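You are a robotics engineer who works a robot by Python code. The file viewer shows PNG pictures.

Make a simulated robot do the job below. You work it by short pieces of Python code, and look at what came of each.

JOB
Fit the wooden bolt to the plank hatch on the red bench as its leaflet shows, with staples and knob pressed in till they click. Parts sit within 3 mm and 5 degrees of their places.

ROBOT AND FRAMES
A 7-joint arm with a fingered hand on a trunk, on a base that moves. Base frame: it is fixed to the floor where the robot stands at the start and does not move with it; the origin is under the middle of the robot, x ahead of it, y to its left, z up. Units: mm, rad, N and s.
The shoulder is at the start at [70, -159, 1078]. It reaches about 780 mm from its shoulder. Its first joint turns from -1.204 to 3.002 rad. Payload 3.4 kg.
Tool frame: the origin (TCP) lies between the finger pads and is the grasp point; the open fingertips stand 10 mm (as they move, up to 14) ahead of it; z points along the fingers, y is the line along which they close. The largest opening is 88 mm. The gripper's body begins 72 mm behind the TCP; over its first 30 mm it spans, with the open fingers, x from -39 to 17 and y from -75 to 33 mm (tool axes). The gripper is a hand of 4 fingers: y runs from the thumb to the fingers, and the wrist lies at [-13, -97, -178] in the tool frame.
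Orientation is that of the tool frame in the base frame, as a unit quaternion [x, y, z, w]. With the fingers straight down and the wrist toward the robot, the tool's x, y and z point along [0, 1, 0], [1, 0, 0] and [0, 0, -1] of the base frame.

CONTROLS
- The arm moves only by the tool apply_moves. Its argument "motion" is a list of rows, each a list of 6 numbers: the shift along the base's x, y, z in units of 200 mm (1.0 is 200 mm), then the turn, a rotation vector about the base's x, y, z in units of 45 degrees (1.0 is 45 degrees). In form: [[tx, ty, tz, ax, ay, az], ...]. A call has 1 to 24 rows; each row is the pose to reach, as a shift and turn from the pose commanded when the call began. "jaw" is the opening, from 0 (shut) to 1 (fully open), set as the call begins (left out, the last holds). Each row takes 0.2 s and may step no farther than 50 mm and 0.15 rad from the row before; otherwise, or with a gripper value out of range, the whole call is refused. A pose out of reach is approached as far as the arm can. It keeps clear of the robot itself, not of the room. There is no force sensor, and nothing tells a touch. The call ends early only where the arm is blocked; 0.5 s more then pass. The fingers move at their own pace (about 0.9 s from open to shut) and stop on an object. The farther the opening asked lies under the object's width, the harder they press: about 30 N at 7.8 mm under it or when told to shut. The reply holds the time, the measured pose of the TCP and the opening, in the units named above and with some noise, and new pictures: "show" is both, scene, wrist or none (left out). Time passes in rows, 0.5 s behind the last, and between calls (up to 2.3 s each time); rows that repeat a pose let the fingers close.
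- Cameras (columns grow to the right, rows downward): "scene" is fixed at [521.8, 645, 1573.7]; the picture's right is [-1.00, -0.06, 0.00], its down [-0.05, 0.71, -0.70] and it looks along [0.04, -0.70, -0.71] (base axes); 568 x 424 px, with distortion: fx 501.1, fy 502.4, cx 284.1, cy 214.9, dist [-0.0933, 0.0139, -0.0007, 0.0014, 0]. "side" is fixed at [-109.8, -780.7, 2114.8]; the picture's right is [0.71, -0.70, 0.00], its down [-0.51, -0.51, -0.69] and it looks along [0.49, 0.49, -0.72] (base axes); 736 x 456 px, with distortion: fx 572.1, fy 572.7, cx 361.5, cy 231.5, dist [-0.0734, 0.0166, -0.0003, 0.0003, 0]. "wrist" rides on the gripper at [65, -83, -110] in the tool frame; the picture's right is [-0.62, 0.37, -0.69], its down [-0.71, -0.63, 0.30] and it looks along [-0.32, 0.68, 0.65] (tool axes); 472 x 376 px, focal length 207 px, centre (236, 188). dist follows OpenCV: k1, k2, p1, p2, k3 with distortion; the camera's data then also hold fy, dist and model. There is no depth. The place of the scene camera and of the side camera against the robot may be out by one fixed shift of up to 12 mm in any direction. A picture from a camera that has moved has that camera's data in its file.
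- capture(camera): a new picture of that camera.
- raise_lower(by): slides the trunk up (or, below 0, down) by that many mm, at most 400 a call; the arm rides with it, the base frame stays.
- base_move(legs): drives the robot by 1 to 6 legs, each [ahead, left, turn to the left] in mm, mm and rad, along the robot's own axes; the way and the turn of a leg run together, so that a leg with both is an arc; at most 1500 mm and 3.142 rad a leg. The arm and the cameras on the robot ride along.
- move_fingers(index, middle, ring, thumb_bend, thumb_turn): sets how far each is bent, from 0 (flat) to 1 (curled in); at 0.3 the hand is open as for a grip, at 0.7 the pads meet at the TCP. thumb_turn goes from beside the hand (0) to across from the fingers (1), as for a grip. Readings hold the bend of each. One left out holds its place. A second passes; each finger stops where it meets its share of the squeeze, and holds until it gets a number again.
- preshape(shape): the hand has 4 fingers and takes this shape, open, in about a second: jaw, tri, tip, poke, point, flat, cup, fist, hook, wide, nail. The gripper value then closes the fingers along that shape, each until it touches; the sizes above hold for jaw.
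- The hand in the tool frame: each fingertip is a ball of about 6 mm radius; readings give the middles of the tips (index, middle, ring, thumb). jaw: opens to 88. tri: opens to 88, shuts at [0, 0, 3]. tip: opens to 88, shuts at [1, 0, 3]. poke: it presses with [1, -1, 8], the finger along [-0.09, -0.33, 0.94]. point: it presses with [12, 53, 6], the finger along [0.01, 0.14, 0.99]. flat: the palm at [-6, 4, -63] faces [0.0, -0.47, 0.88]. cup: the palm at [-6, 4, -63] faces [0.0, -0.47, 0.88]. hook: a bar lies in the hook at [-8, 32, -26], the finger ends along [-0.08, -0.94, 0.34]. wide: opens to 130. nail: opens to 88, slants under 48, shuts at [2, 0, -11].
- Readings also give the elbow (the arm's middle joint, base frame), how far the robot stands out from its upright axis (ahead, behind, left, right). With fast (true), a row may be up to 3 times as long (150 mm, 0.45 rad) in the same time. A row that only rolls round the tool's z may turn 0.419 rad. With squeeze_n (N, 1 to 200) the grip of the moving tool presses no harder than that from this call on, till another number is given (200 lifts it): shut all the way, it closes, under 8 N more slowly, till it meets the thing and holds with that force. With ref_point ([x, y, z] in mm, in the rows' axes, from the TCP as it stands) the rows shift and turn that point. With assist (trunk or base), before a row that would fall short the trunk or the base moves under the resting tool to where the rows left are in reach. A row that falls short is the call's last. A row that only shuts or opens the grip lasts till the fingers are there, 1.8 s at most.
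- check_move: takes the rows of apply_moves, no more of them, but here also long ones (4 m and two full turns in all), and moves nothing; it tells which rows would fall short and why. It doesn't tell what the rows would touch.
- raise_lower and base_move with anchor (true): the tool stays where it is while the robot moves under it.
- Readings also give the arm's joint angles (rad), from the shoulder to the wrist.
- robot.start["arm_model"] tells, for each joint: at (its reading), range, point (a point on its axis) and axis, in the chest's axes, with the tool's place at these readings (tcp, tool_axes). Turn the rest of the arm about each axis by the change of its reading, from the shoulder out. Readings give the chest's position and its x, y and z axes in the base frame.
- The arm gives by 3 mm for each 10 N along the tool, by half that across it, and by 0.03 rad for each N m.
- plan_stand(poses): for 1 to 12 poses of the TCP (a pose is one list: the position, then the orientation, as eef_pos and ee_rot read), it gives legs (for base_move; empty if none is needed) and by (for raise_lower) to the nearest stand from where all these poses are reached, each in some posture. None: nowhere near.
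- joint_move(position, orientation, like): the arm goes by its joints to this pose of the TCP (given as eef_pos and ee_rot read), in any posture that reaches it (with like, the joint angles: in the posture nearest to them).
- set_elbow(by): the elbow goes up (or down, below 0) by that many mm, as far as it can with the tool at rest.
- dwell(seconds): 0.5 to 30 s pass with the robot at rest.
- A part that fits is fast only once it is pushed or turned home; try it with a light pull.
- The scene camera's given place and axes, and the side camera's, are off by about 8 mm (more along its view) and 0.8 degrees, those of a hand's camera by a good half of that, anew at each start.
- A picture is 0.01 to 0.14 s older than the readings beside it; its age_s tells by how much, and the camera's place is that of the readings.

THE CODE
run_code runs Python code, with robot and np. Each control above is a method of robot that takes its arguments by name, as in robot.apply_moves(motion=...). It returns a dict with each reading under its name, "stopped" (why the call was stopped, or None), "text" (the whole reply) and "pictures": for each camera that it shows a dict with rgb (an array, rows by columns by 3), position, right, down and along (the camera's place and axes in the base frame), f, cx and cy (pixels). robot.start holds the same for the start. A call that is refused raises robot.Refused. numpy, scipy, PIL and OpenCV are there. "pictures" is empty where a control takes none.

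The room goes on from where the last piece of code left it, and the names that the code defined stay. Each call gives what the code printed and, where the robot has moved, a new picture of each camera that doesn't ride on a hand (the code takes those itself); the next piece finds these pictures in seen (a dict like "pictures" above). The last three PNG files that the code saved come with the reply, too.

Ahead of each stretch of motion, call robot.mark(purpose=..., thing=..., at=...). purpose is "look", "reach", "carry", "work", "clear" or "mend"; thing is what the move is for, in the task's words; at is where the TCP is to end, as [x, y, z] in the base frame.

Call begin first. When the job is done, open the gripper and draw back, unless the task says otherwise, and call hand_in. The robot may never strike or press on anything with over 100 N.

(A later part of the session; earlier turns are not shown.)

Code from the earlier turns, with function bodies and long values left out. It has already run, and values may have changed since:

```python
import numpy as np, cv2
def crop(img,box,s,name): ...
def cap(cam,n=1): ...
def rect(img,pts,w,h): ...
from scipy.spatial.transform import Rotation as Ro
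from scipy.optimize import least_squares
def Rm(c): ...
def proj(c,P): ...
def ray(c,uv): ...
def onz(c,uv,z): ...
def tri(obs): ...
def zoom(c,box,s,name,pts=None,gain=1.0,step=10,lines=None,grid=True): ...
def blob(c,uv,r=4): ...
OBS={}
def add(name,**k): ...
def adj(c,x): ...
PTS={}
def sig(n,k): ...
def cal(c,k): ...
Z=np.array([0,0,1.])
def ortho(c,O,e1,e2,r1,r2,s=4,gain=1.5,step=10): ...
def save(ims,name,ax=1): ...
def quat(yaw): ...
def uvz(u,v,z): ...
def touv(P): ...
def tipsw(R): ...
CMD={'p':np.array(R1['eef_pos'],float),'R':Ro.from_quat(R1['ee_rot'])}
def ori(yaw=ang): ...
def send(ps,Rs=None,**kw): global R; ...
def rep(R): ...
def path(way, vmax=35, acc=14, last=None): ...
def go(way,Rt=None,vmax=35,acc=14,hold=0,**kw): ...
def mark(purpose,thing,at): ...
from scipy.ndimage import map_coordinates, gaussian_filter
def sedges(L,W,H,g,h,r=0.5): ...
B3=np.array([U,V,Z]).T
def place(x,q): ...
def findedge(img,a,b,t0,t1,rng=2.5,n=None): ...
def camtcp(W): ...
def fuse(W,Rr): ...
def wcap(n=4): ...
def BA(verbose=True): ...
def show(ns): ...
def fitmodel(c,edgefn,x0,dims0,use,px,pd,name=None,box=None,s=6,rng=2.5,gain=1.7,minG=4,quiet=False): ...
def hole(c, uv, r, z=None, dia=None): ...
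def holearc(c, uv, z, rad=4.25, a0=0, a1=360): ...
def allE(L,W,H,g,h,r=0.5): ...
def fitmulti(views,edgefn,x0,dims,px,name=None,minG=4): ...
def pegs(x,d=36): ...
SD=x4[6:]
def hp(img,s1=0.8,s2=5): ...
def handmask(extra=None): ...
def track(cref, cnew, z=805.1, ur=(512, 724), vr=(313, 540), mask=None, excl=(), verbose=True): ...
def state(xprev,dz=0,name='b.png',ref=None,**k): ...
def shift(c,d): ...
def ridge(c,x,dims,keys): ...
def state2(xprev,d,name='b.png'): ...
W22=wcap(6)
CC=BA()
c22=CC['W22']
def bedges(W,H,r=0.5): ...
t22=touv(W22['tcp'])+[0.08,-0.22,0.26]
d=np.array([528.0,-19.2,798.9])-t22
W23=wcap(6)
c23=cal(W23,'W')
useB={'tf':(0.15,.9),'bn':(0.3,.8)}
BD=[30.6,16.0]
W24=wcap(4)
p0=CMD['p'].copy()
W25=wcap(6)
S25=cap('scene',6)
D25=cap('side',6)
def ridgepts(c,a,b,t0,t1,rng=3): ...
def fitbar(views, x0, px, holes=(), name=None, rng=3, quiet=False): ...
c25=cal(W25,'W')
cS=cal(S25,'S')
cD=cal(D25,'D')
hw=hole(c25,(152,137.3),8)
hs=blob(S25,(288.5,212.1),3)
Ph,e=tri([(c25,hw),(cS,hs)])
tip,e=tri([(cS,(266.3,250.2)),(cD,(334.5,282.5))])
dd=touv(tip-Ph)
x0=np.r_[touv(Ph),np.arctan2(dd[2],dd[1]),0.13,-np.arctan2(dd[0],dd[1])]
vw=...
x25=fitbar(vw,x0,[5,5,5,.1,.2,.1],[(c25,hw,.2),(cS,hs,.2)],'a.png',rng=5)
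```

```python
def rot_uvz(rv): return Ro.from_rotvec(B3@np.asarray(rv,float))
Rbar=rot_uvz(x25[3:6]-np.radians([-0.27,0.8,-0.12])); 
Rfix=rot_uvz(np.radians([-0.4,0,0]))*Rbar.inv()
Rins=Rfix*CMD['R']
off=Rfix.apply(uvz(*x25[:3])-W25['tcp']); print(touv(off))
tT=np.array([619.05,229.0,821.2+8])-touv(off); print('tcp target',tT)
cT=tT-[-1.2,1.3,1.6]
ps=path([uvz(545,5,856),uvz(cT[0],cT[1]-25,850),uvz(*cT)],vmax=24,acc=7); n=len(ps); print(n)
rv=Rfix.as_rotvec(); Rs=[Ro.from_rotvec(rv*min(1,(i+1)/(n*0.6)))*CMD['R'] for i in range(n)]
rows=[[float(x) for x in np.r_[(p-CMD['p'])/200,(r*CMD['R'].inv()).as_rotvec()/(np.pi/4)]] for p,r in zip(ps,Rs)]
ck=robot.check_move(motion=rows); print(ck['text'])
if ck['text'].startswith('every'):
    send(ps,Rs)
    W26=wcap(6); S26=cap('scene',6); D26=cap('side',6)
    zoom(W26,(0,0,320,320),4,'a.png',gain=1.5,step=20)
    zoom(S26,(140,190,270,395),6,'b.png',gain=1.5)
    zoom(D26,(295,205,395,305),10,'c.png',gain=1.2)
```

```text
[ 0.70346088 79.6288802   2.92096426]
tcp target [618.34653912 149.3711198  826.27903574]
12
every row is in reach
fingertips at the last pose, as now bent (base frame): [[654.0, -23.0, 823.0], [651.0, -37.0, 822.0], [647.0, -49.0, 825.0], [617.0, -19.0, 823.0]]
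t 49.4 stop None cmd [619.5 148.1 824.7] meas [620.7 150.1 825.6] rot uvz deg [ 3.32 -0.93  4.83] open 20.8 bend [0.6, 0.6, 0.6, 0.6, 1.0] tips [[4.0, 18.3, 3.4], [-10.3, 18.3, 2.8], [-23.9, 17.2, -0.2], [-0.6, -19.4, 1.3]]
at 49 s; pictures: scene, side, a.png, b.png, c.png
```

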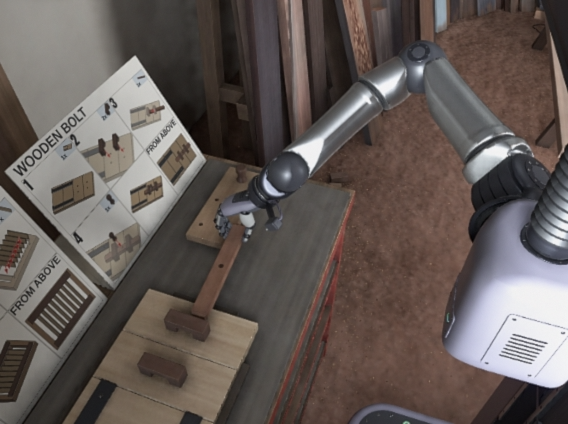

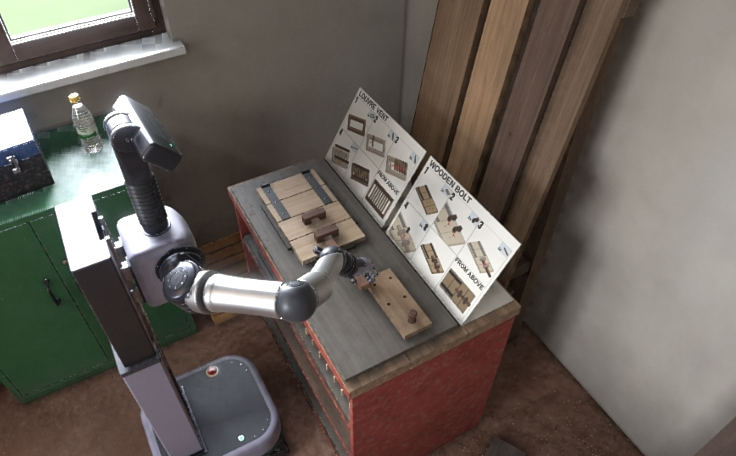

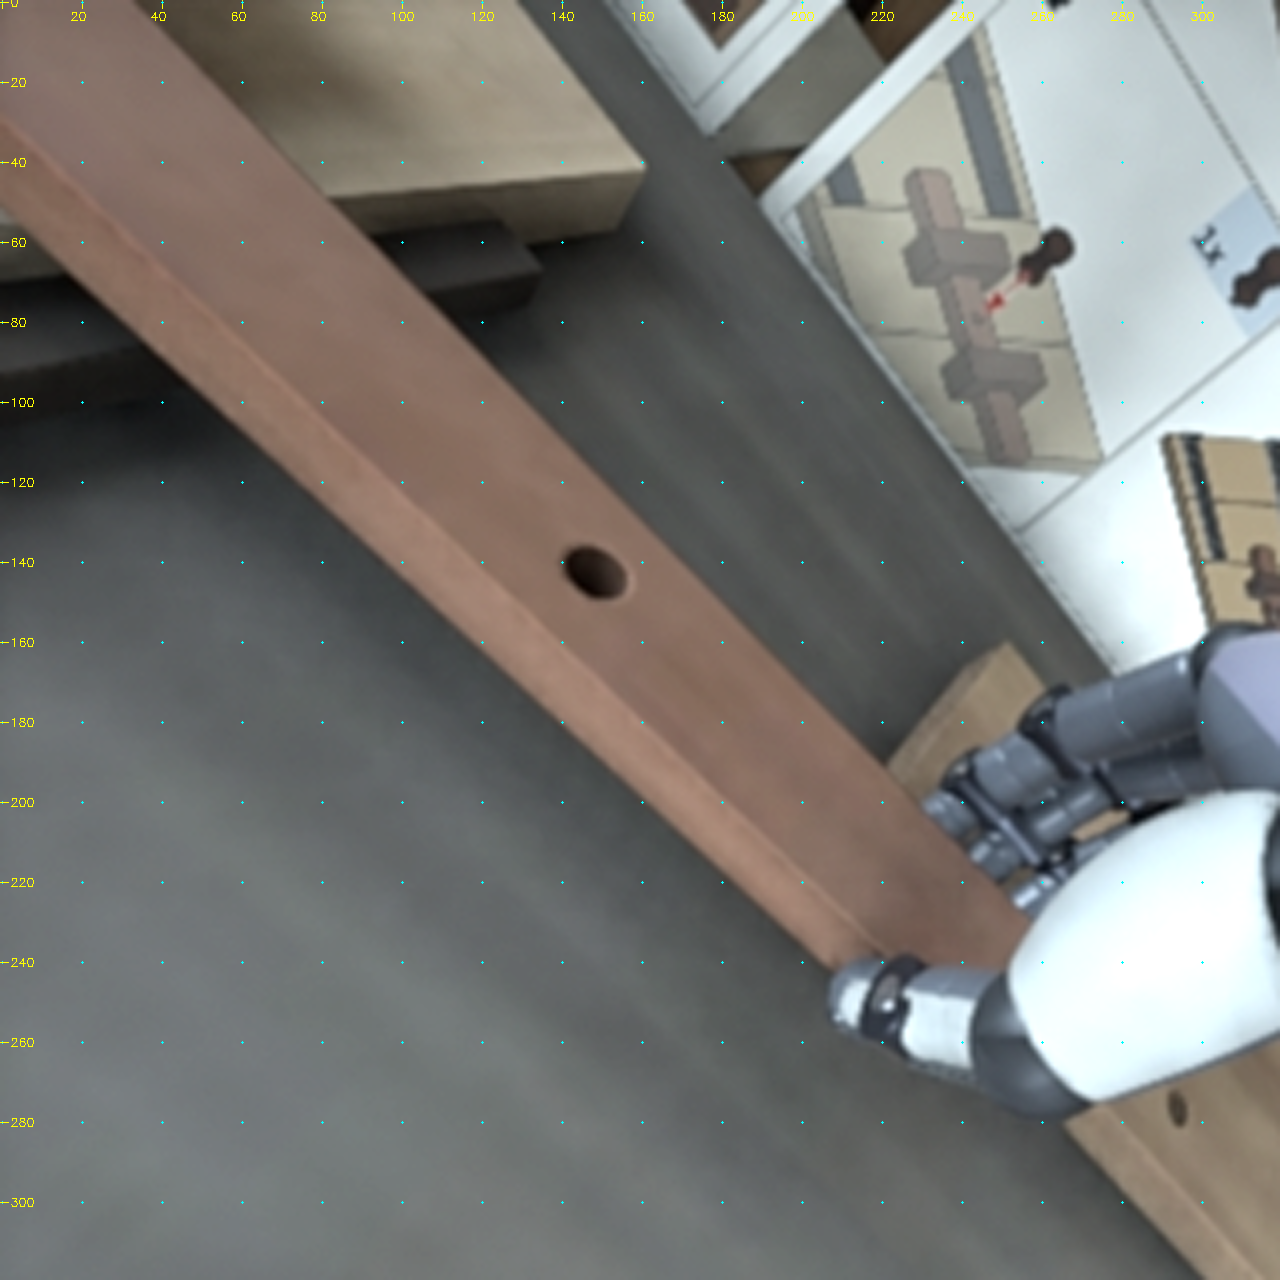

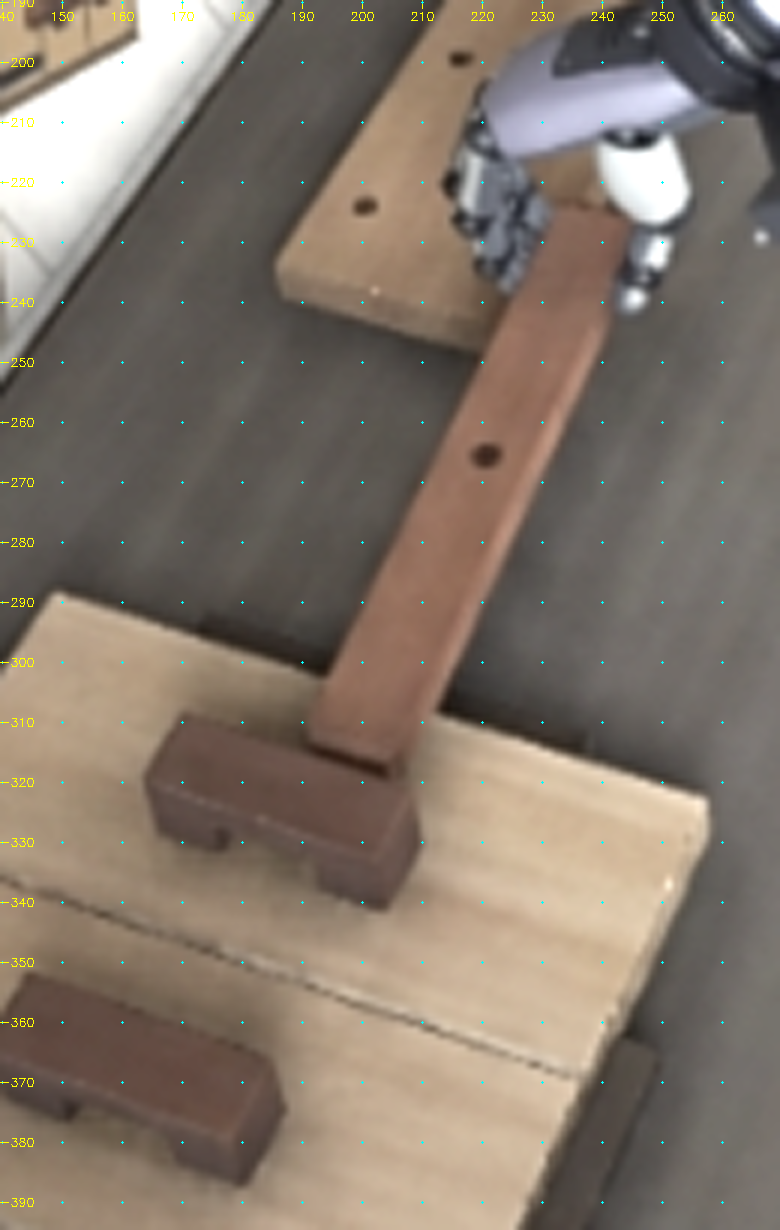

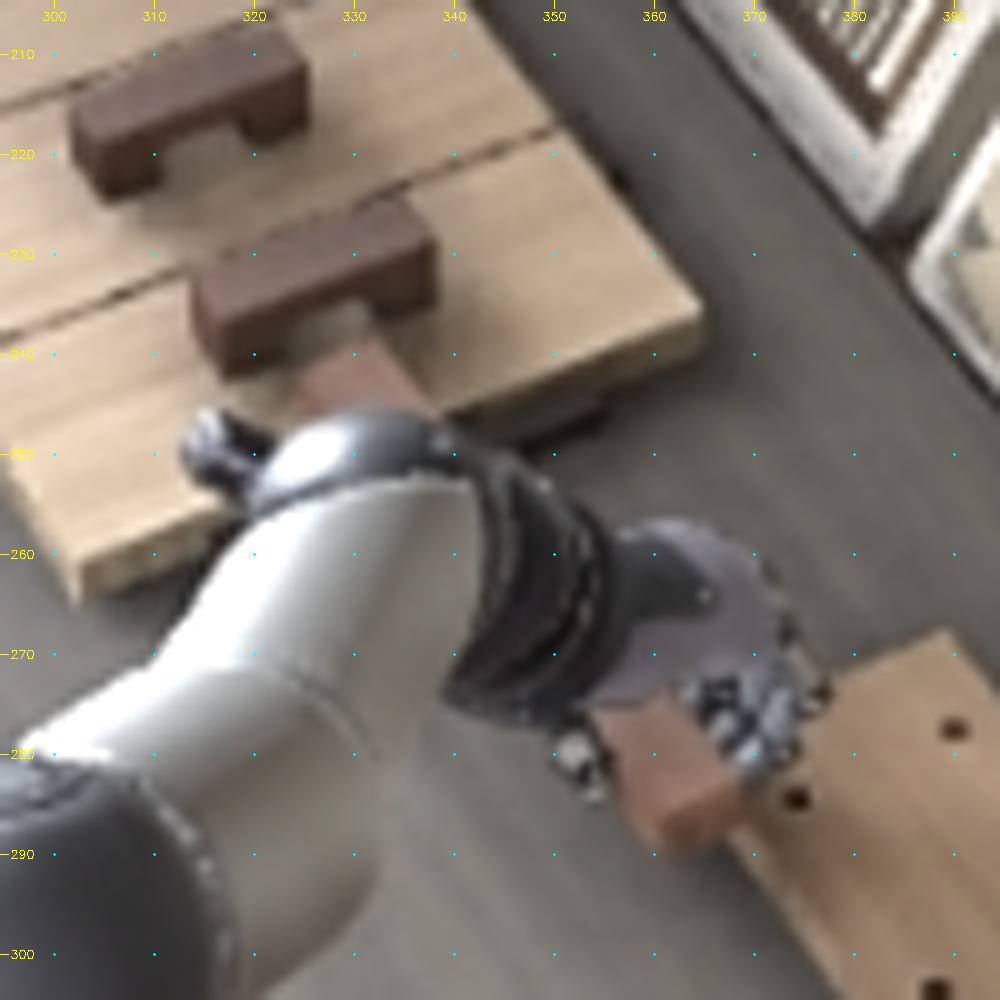

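```python
def barstate(W,S,D,x0,useW,useS,useD,name='a.png',boxS=(150,215,260,395),boxD=(300,205,375,295),holeS=True,holeW=True,cw=None):
    cw=cw or cal(W,'W'); cS=cal(S,'S'); cD=cal(D,'D'); hs=[]
    if holeW: hs.append((cw,hole(cw,holeW if holeW is not True else (148.5,142.5),8)+[0.55,-0.55],.25))
    if holeS: hs.append((cS,blob(S,proj(cS,place(x0,[(0,0,0)]))[0] if holeS is True else holeS,3),.25))
    vw=[(cw,useW,(0,0,280,280),.6),(cS,useS,boxS,.25),(cD,useD,boxD,.3)]
    return fitbar(vw,x0,[5,5,5,.1,.2,.1],hs,name,rng=4)
c26=cal(W26,'W'); print('C1 pred',proj(c26,PTS['C1']),'T1',proj(c26,PTS['T1']),touv(PTS['C1']),touv(onz(c26,(160.8,41.3),805.3)))
hw=hole(c26,(148.5,142.5),8); hs=blob(S26,(220.7,265.5),3); Ph,e=tri([(c26,hw),(cal(S26,'S'),hs)]); print(touv(Ph),e)
tip,e=tri([(cal(S26,'S'),(198.5,313.5)),(cal(D26,'D'),(328.2,240.8))]); print(touv(tip),e)
dd=touv(tip-Ph); x0=np.r_[touv(Ph),np.arctan2(dd[2],dd[1]),0.0,-np.arctan2(dd[0],dd[1])]
useW={'tf':(-55,80),'bn':(-50,70),'tnR':(-50,70)}
x26=barstate(W26,S26,D26,x0,useW,{'tf':(-55,100),'bn':(-55,100)},{'tf':(78,102)},holeS=hs)
print(touv(W26['tcp']))
```

```text
C1 pred [[160.66743598  42.04227042]] T1 [[251.13483297 160.11253485]] [729.0273047  309.51631537 805.35521747] [[730.10911245 310.30992418 805.3       ]]
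[615.63260022 227.87197758 827.23783734] [array([-0.8,  0.3]), array([-0.2, -0.2])]
[611.98280856 334.32348159 817.64937271] [array([-0.1, -0.1]), array([-0.1,  0.1])]
Traceback (most recent call last):
  File "code47", line 13, in <module>
    x26=barstate(W26,S26,D26,x0,useW,{'tf':(-55,100),'bn':(-55,100)},{'tf':(78,102)},holeS=hs)
  File "code47", line 5, in barstate
    if holeS: hs.append((cS,blob(S,proj(cS,place(x0,[(0,0,0)]))[0] if holeS is True else holeS,3),.25))
       ^^^^^
ValueError: The truth value of an array with more than one element is ambiguous. Use a.any() or a.all()
at 49 s; pictures: none, as the robot has not moved
```

```python
x26=barstate(W26,S26,D26,x0,useW,{'tf':(-55,100),'bn':(-55,100)},{'tf':(78,102)},holeS=tuple(hs))
print(touv(W26['tcp']))
```

```text
bar uvz [616.24 227.77 828.13] rot deg [-1.3   1.57  2.92] tip bottom [610.2 337.2 809.7] rear bottom [621.4 117.6 814.6]
{(0, 'tf'): (54, -0.15, 0.37), (0, 'bn'): (53, 0.39, 0.08), (0, 'tnR'): (26, -0.11, 0.18), (1, 'tf'): (15, -0.25, 0.12), (1, 'bn'): (14, -0.22, 0.2), (2, 'tf'): (2, -0.26, 0.05)} [ 0.1 -0.7 -1.9 -2.5]
[620.22934947 149.65627707 825.02723646]
at 49 s; pictures: a.png
```

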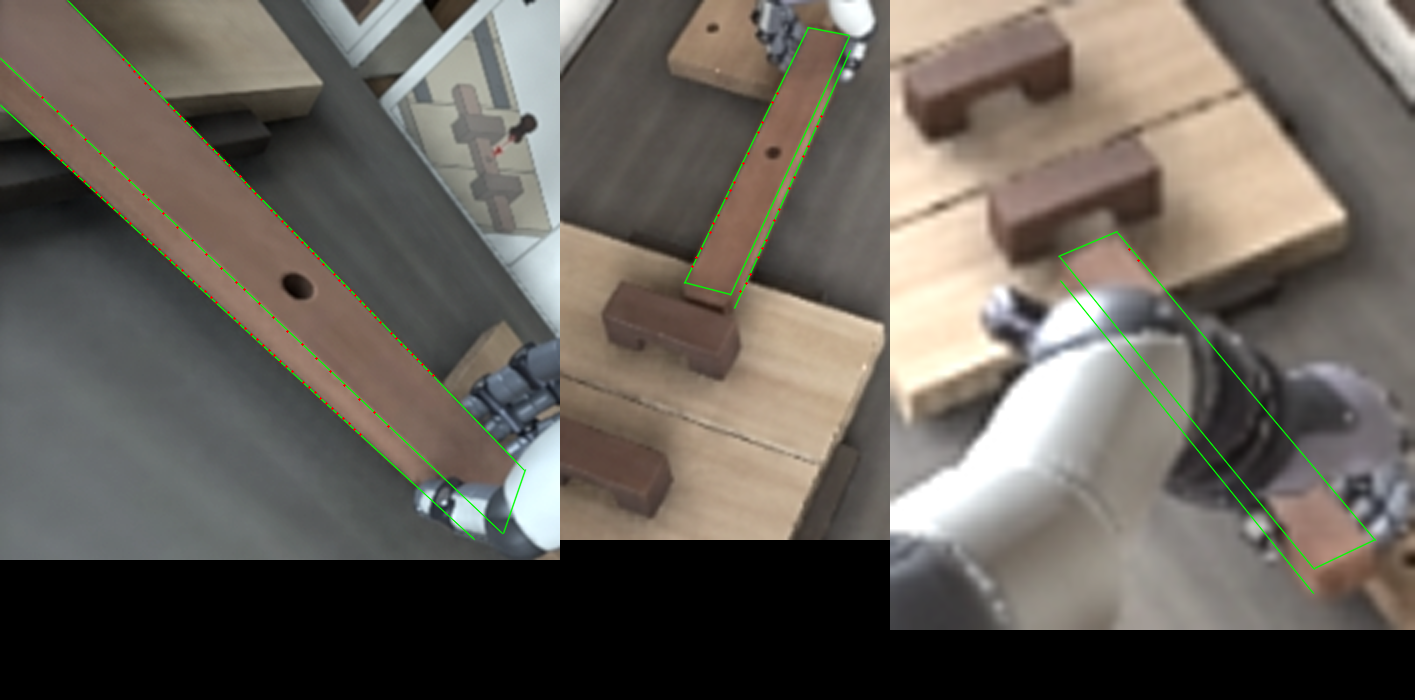

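```python
Rf=rot_uvz(np.radians([0.7,-0.8,-2.8])); R0=CMD['R']; p0=CMD['p'].copy()
fr=[0.15,0.4,0.7,0.9,1.0]
send([p0+uvz(-1.2,4,-6.3)*f for f in fr],[Ro.from_rotvec(Rf.as_rotvec()*f)*R0 for f in fr])
W27=wcap(6); S27=cap('scene',6); D27=cap('side',6)
x27=barstate(W27,S27,D27,np.r_[619,232,822.7,-0.01,0.014,0],useW,{'tf':(-55,90),'bn':(-55,90)},{'tf':(78,102)})
cw=cal(W27,'W')
fitbar([(cw,useW,(0,0,280,280),.5)],x27,[5,5,5,.1,.2,.1],[(cw,hole(cw,(148.5,142.5),8)+[.55,-.55],.25)])
print(touv(W27['tcp']))
SE=allE(*SD); xO=np.r_[619.0,364.3,835.6,0,0,0]
a=zoom(S27,(165,285,230,345),11,None,gain=1.5,grid=False); b=zoom(D27,(305,215,360,259),15,None,gain=1.2,grid=False); save([a,b],'b.png')
```

```text
t 50.6 stop None cmd [618.3 152.1 818.4] meas [618.7 153.1 818.9] rot uvz deg [ 3.96 -1.99  2.28] open 20.7 bend [0.6, 0.6, 0.6, 0.6, 1.0] tips [[4.6, 17.3, 2.8], [-8.4, 16.4, 3.1], [-23.9, 17.2, -0.2], [-0.6, -19.4, 1.3]]
bar uvz [618.69 231.58 823.49] rot deg [ 0.1  -0.14  0.46] tip bottom [617.9 341.6 807.7] rear bottom [619.6 121.6 807.3]
{(0, 'tf'): (56, -0.01, 0.39), (0, 'bn'): (53, 0.07, 0.08), (0, 'tnR'): (26, -0.01, 0.15), (1, 'tf'): (15, -0.04, 0.09), (1, 'bn'): (14, -0.09, 0.07), (2, 'tf'): (2, -0.04, 0.05)} [-0.3 -0.5 -0.3 -2.8]
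bar uvz [618.82 231.52 823.33] rot deg [ 0.03 -0.31  0.41] tip bottom [618.1 341.5 807.4] rear bottom [619.7 121.5 807.3]
{(0, 'tf'): (56, -0.02, 0.38), (0, 'bn'): (53, 0.0, 0.08), (0, 'tnR'): (26, 0.0, 0.15)} [ 0.1 -0.1]
[618.81710062 153.13887172 819.36513244]
at 51 s; pictures: scene, side, a.png, b.png
```

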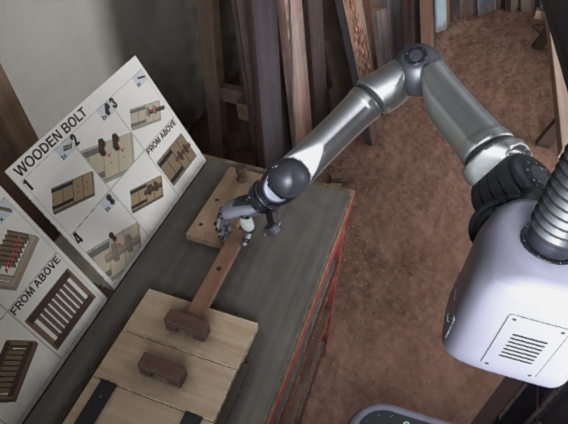

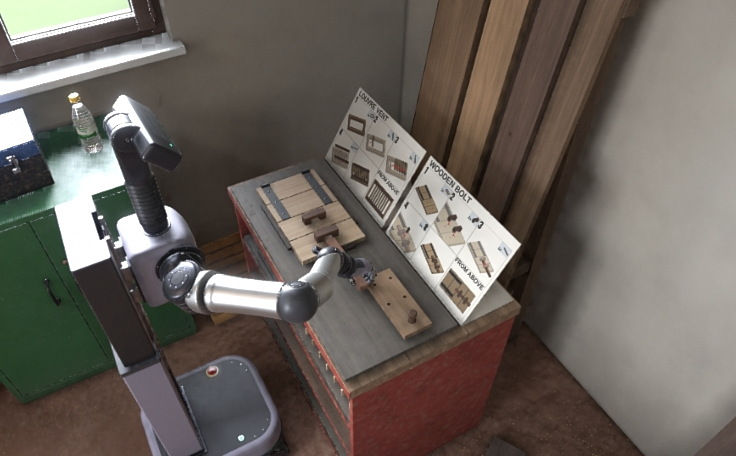

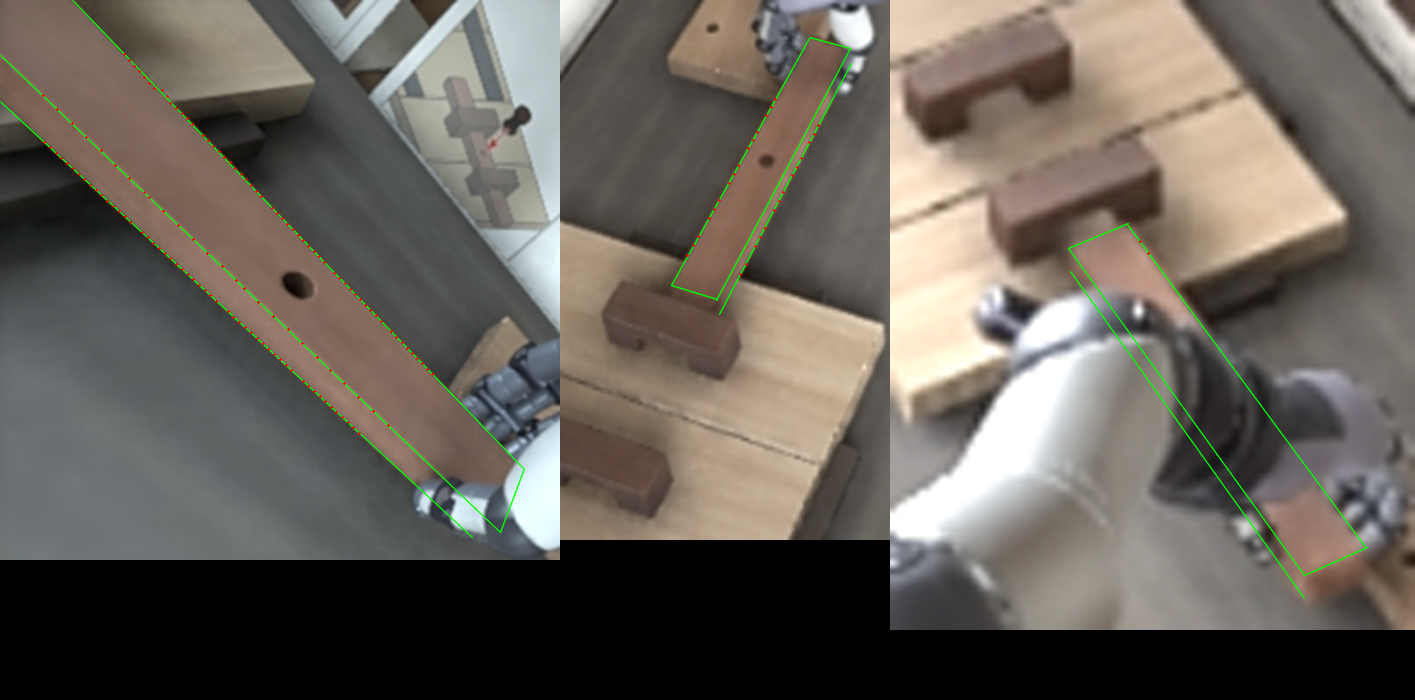

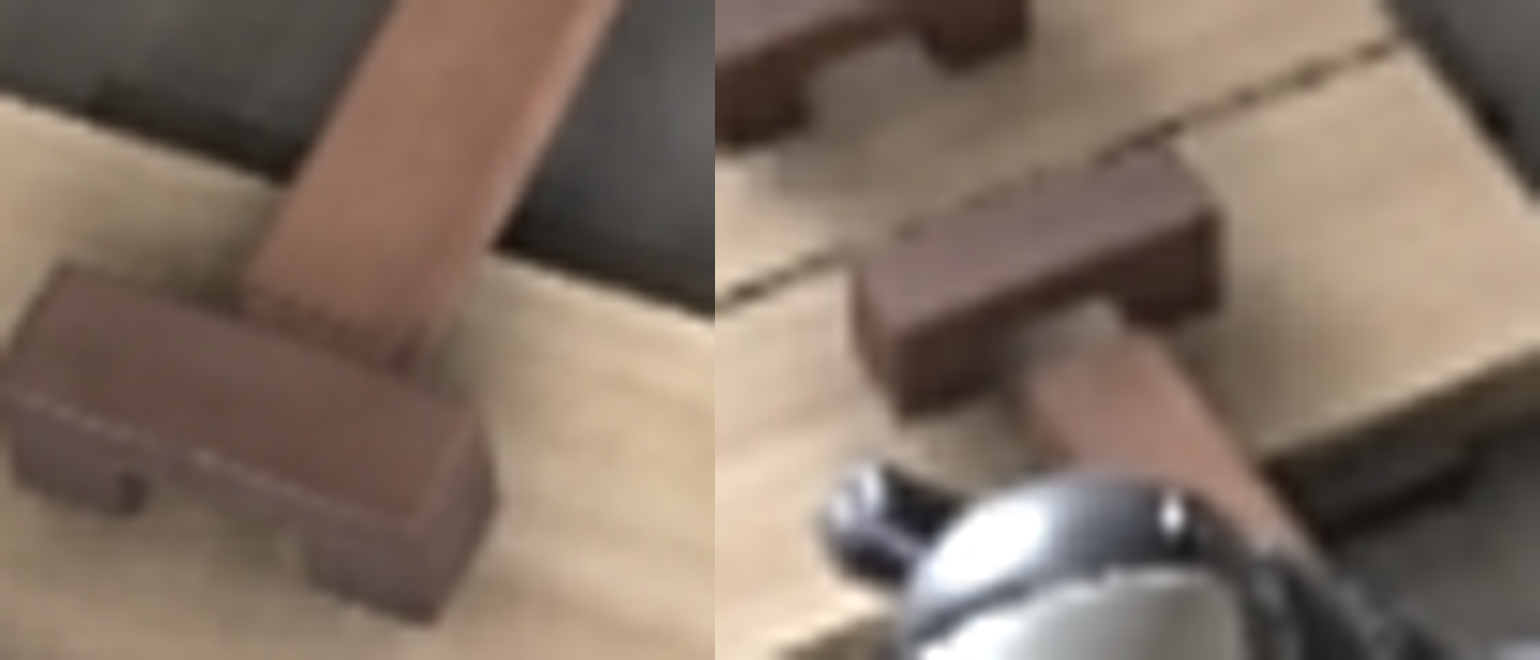

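```python
p0=CMD['p'].copy(); R0=CMD['R']; R1_=rot_uvz(np.radians([-0.2,0,-0.2]))*R0
way=[(0.2,2,-1.0),(0.3,5,-1.7),(0.3,9,-1.7),(0.3,13,-1.7),(0.3,18,-1.7),(0.3,25,-1.7),(0.3,34,-1.7),(0.3,44,-1.7),(0.3,54,-1.7),(0.3,60,-1.7)]
send([p0+uvz(*w) for w in way],[R1_]*len(way))
W28=wcap(6); S28=cap('scene',6); D28=cap('side',6)
x28=barstate(W28,S28,D28,np.r_[619,291.5,821.5,0,0,0],{'tf':(-55,45),'bn':(-50,45),'tnR':(-50,45)},{'tf':(-55,35),'bn':(-55,35),'tf_':(92,104),'bn_':(85,104)},{})
print(touv(W28['tcp']))
a=zoom(S28,(140,290,230,395),8,None,gain=1.5,grid=False); b=zoom(W28,(0,0,280,280),3,None,gain=1.5,grid=False); save([a,b],'b.png')
```

```text
t 53.0 stop None cmd [618.6 212.1 816.7] meas [618.7 213.6 818.4] rot uvz deg [ 3.96 -1.99  2.12] open 20.7 bend [0.6, 0.6, 0.6, 0.6, 1.0] tips [[4.6, 17.3, 2.8], [-8.4, 16.4, 3.1], [-23.9, 17.2, -0.2], [-0.6, -19.4, 1.3]]
bar uvz [618.46 292.01 823.83] rot deg [0.6  0.15 0.23] tip bottom [618.  402.2 809. ] rear bottom [618.9 182.2 806.7]
{(0, 'tf'): (38, 0.03, 0.34), (0, 'bn'): (38, 0.12, 0.44), (0, 'tnR'): (20, 0.01, 0.11), (1, 'tf'): (9, -0.09, 0.08), (1, 'bn'): (8, -0.05, 0.18), (1, 'tf_'): (2, -0.44, 0.15), (1, 'bn_'): (2, 0.01, 0.2)} [-0.4 -0.6 -0.3 -3. ]
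[618.85135794 213.78721264 818.16375331]
at 53 s; pictures: scene, side, a.png, b.png
```

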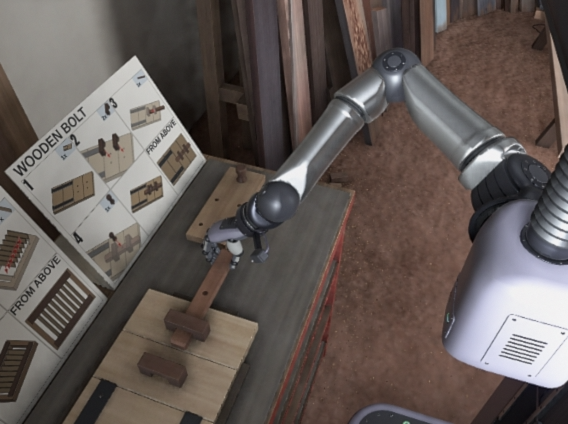

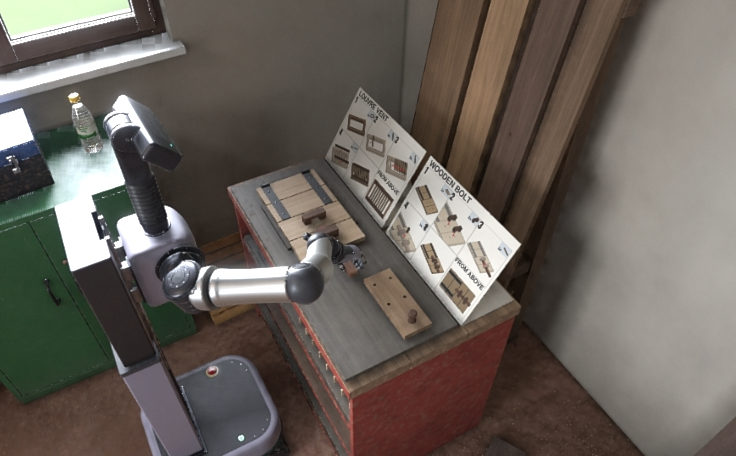

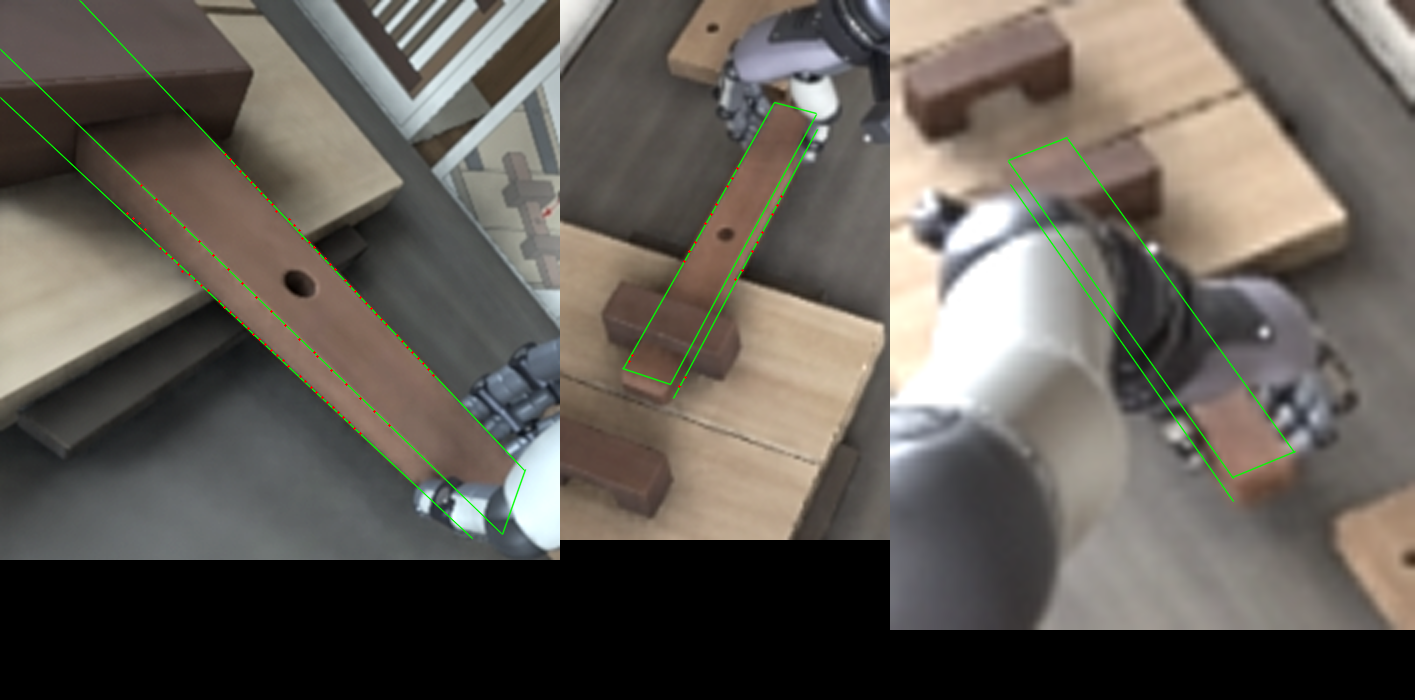

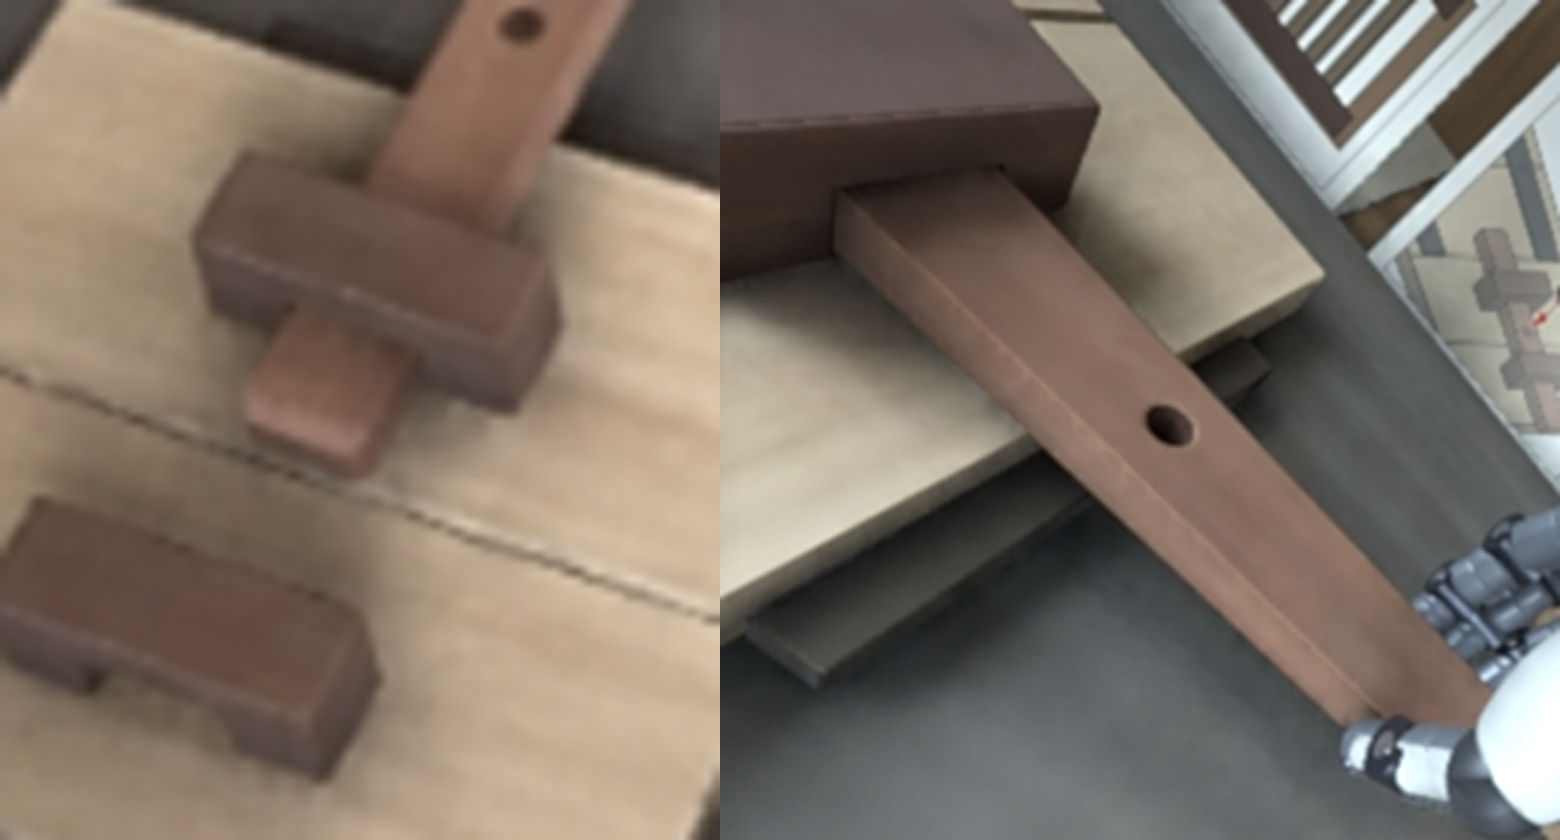

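```python
p0=CMD['p'].copy()
send([p0+uvz(0.2,d,0) for d in (6,16,27,34,39,44,50,60,73,87,99,107)])
W29=wcap(6); S29=cap('scene',6); D29=cap('side',6)
print(touv(W29['tcp']))
a=zoom(S29,(130,290,230,410),7,None,gain=1.5,grid=True); b=zoom(W29,(0,20,280,300),3,None,gain=1.5,grid=True,step=20); save([a,b],'b.png')
```

```text
t 55.8 stop None cmd [618.8 319.1 816.7] meas [618.  320.9 818.3] rot uvz deg [ 3.96 -1.99  2.28] open 20.7 bend [0.6, 0.6, 0.6, 0.6, 1.0] tips [[4.6, 17.3, 2.8], [-8.4, 16.4, 3.1], [-23.9, 17.2, -0.2], [-0.5, -19.0, 2.7]]
[618.56254369 320.99406509 817.70750155]
at 56 s; pictures: scene, side, b.png
```

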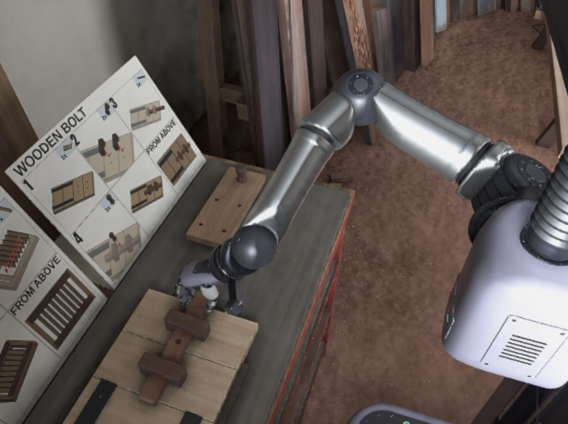

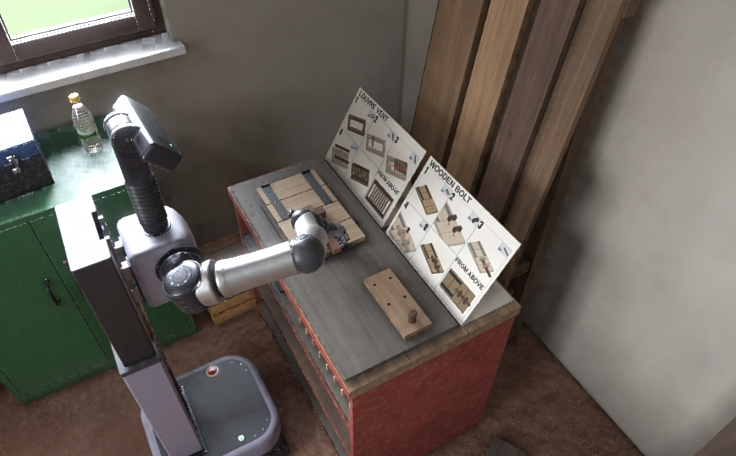

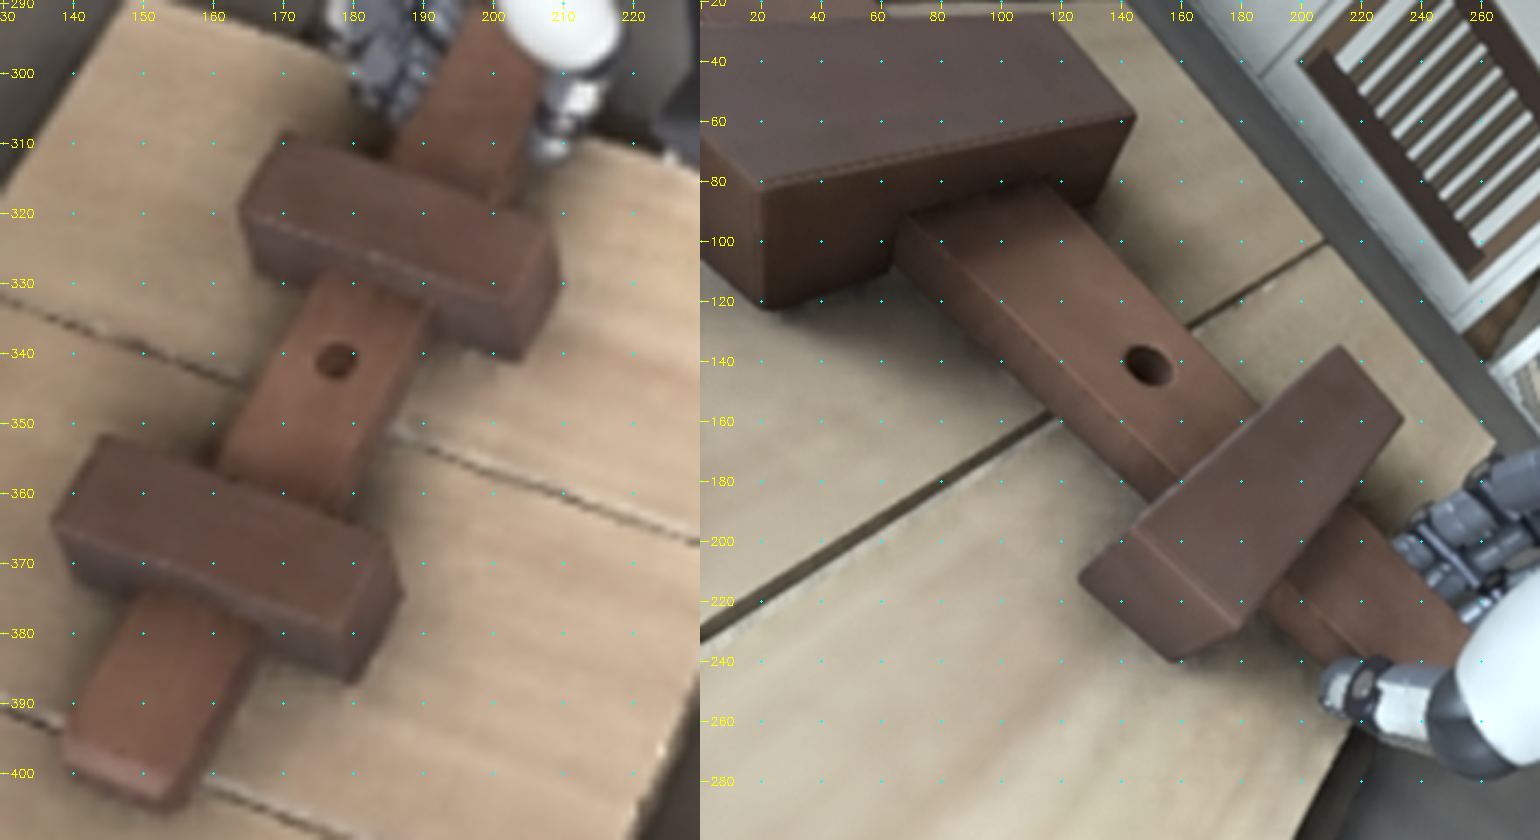

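```python
def holevs(W,S,g=(149.3,141.3),name='a.png'):
    c=cal(W,'W')
    xo=fitmodel(c,sedges,[619,364.3,835.4,0,0,0],SD,{'far':(0,1),'topm':(0,1),'topp':(0,1),'near':(0,1),'nbot':(0,1),'vnm':(0,1),'vnp':(0,1)},[3,3,2,.003,.003,.03],[.01]*5,name,(0,20,280,300),4,quiet=True)
    xi=fitmodel(c,allE,[619,454,835.4,0,0,0],SD,{'far':(0,.8),'topm':(0,1),'vfm':(0,1),'vnm':(0,1),'m1':(0,1)},[3,3,2,.003,.003,.03],[.01]*5,quiet=True,rng=4)
    print('mid',(xo[:3]+xi[:3])/2)
    for z in (821.3,822.3): hole(c,g,8,z)
    cS=cal(S,'S'); hs=blob(S,proj(cS,onz(c,g,821.3))[0],3); print('scene',touv(onz(cS,hs,821.3)),'tri',touv(tri([(c,hole(c,g,8)),(cS,hs)])[0]))
holevs(W29,S29)
print('scene bias on the bench', touv(onz(CC['S0'],OBS['BH']['S0'],801.4)), 'H', touv(np.mean([PTS[n] for n in ['H1','H2','H3','H4']],0)))
```

```text
fit uvz [618.33 365.16 835.34] rot deg [-0.1  -0.42 -1.06] dims [75.48 25.66 30.57 15.8  18.34]
fit uvz [618.72 454.2  835.3 ] rot deg [-0.02 -0.03 -0.24] dims [75.48 25.66 30.57 15.8  18.34]
mid [618.52363879 409.68320104 835.31833837]
  hole uv [618.91 399.48] dia 9.71 rms 0.08
  hole uv [618.08 399.26] dia 9.62 rms 0.08
scene [[619.25385073 398.79994293 821.3       ]] tri [618.71678357 399.2912833  821.84590099]
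scene bias on the bench [[528.02621082  60.54937659 801.4       ]] H [619.06935599 409.1827531  805.34146338]
at 56 s; pictures: a.png
```

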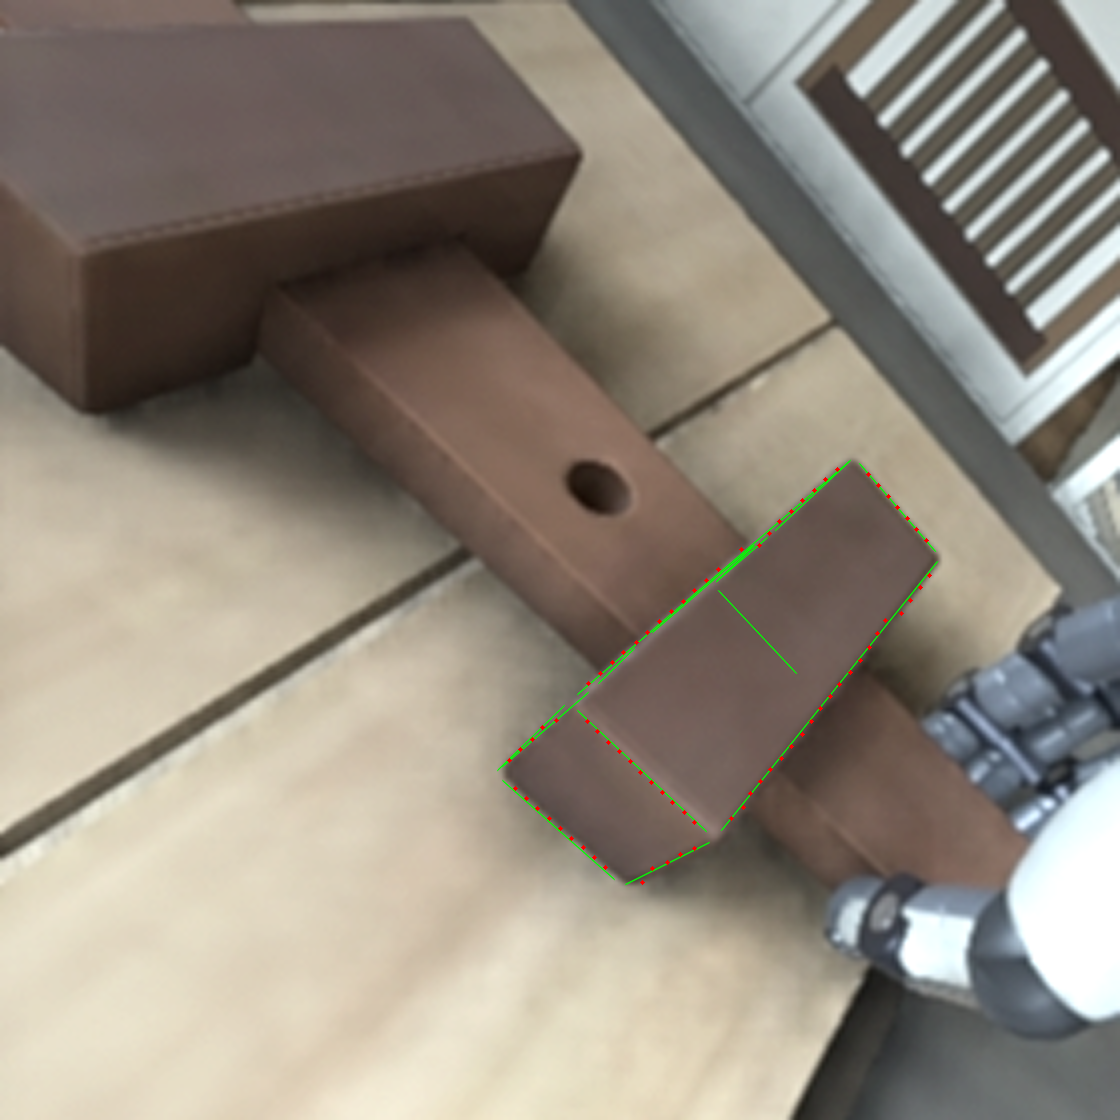

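```python
p0=CMD['p'].copy()
send([p0+uvz(0.1,d,0) for d in (3.5,7.5,10.3)])
W30=wcap(6); S30=cap('scene',6)
holevs(W30,S30)
```

```text
t 56.7 stop None cmd [618.9 329.4 816.7] meas [619.1 330.5 818.1] rot uvz deg [ 3.96 -1.99  2.28] open 20.7 bend [0.6, 0.6, 0.6, 0.6, 1.0] tips [[4.6, 17.3, 2.8], [-8.4, 16.4, 3.1], [-23.9, 17.2, -0.2], [-0.5, -19.0, 2.7]]
fit uvz [619.93 363.18 834.55] rot deg [ 0.04 -0.54 -0.81] dims [75.48 25.66 30.57 15.8  18.34]
fit uvz [619.75 453.34 835.47] rot deg [-0.12 -0.03 -0.17] dims [75.48 25.66 30.57 15.8  18.34]
mid [619.84216491 408.25750286 835.00973598]
  hole uv [620.08 409.01] dia 9.79 rms 0.07
  hole uv [619.25 408.8 ] dia 9.7 rms 0.07
scene [[619.35209217 409.26180519 821.3       ]] tri [619.55383309 409.12835659 821.40620238]
at 57 s; pictures: scene, side, a.png
```

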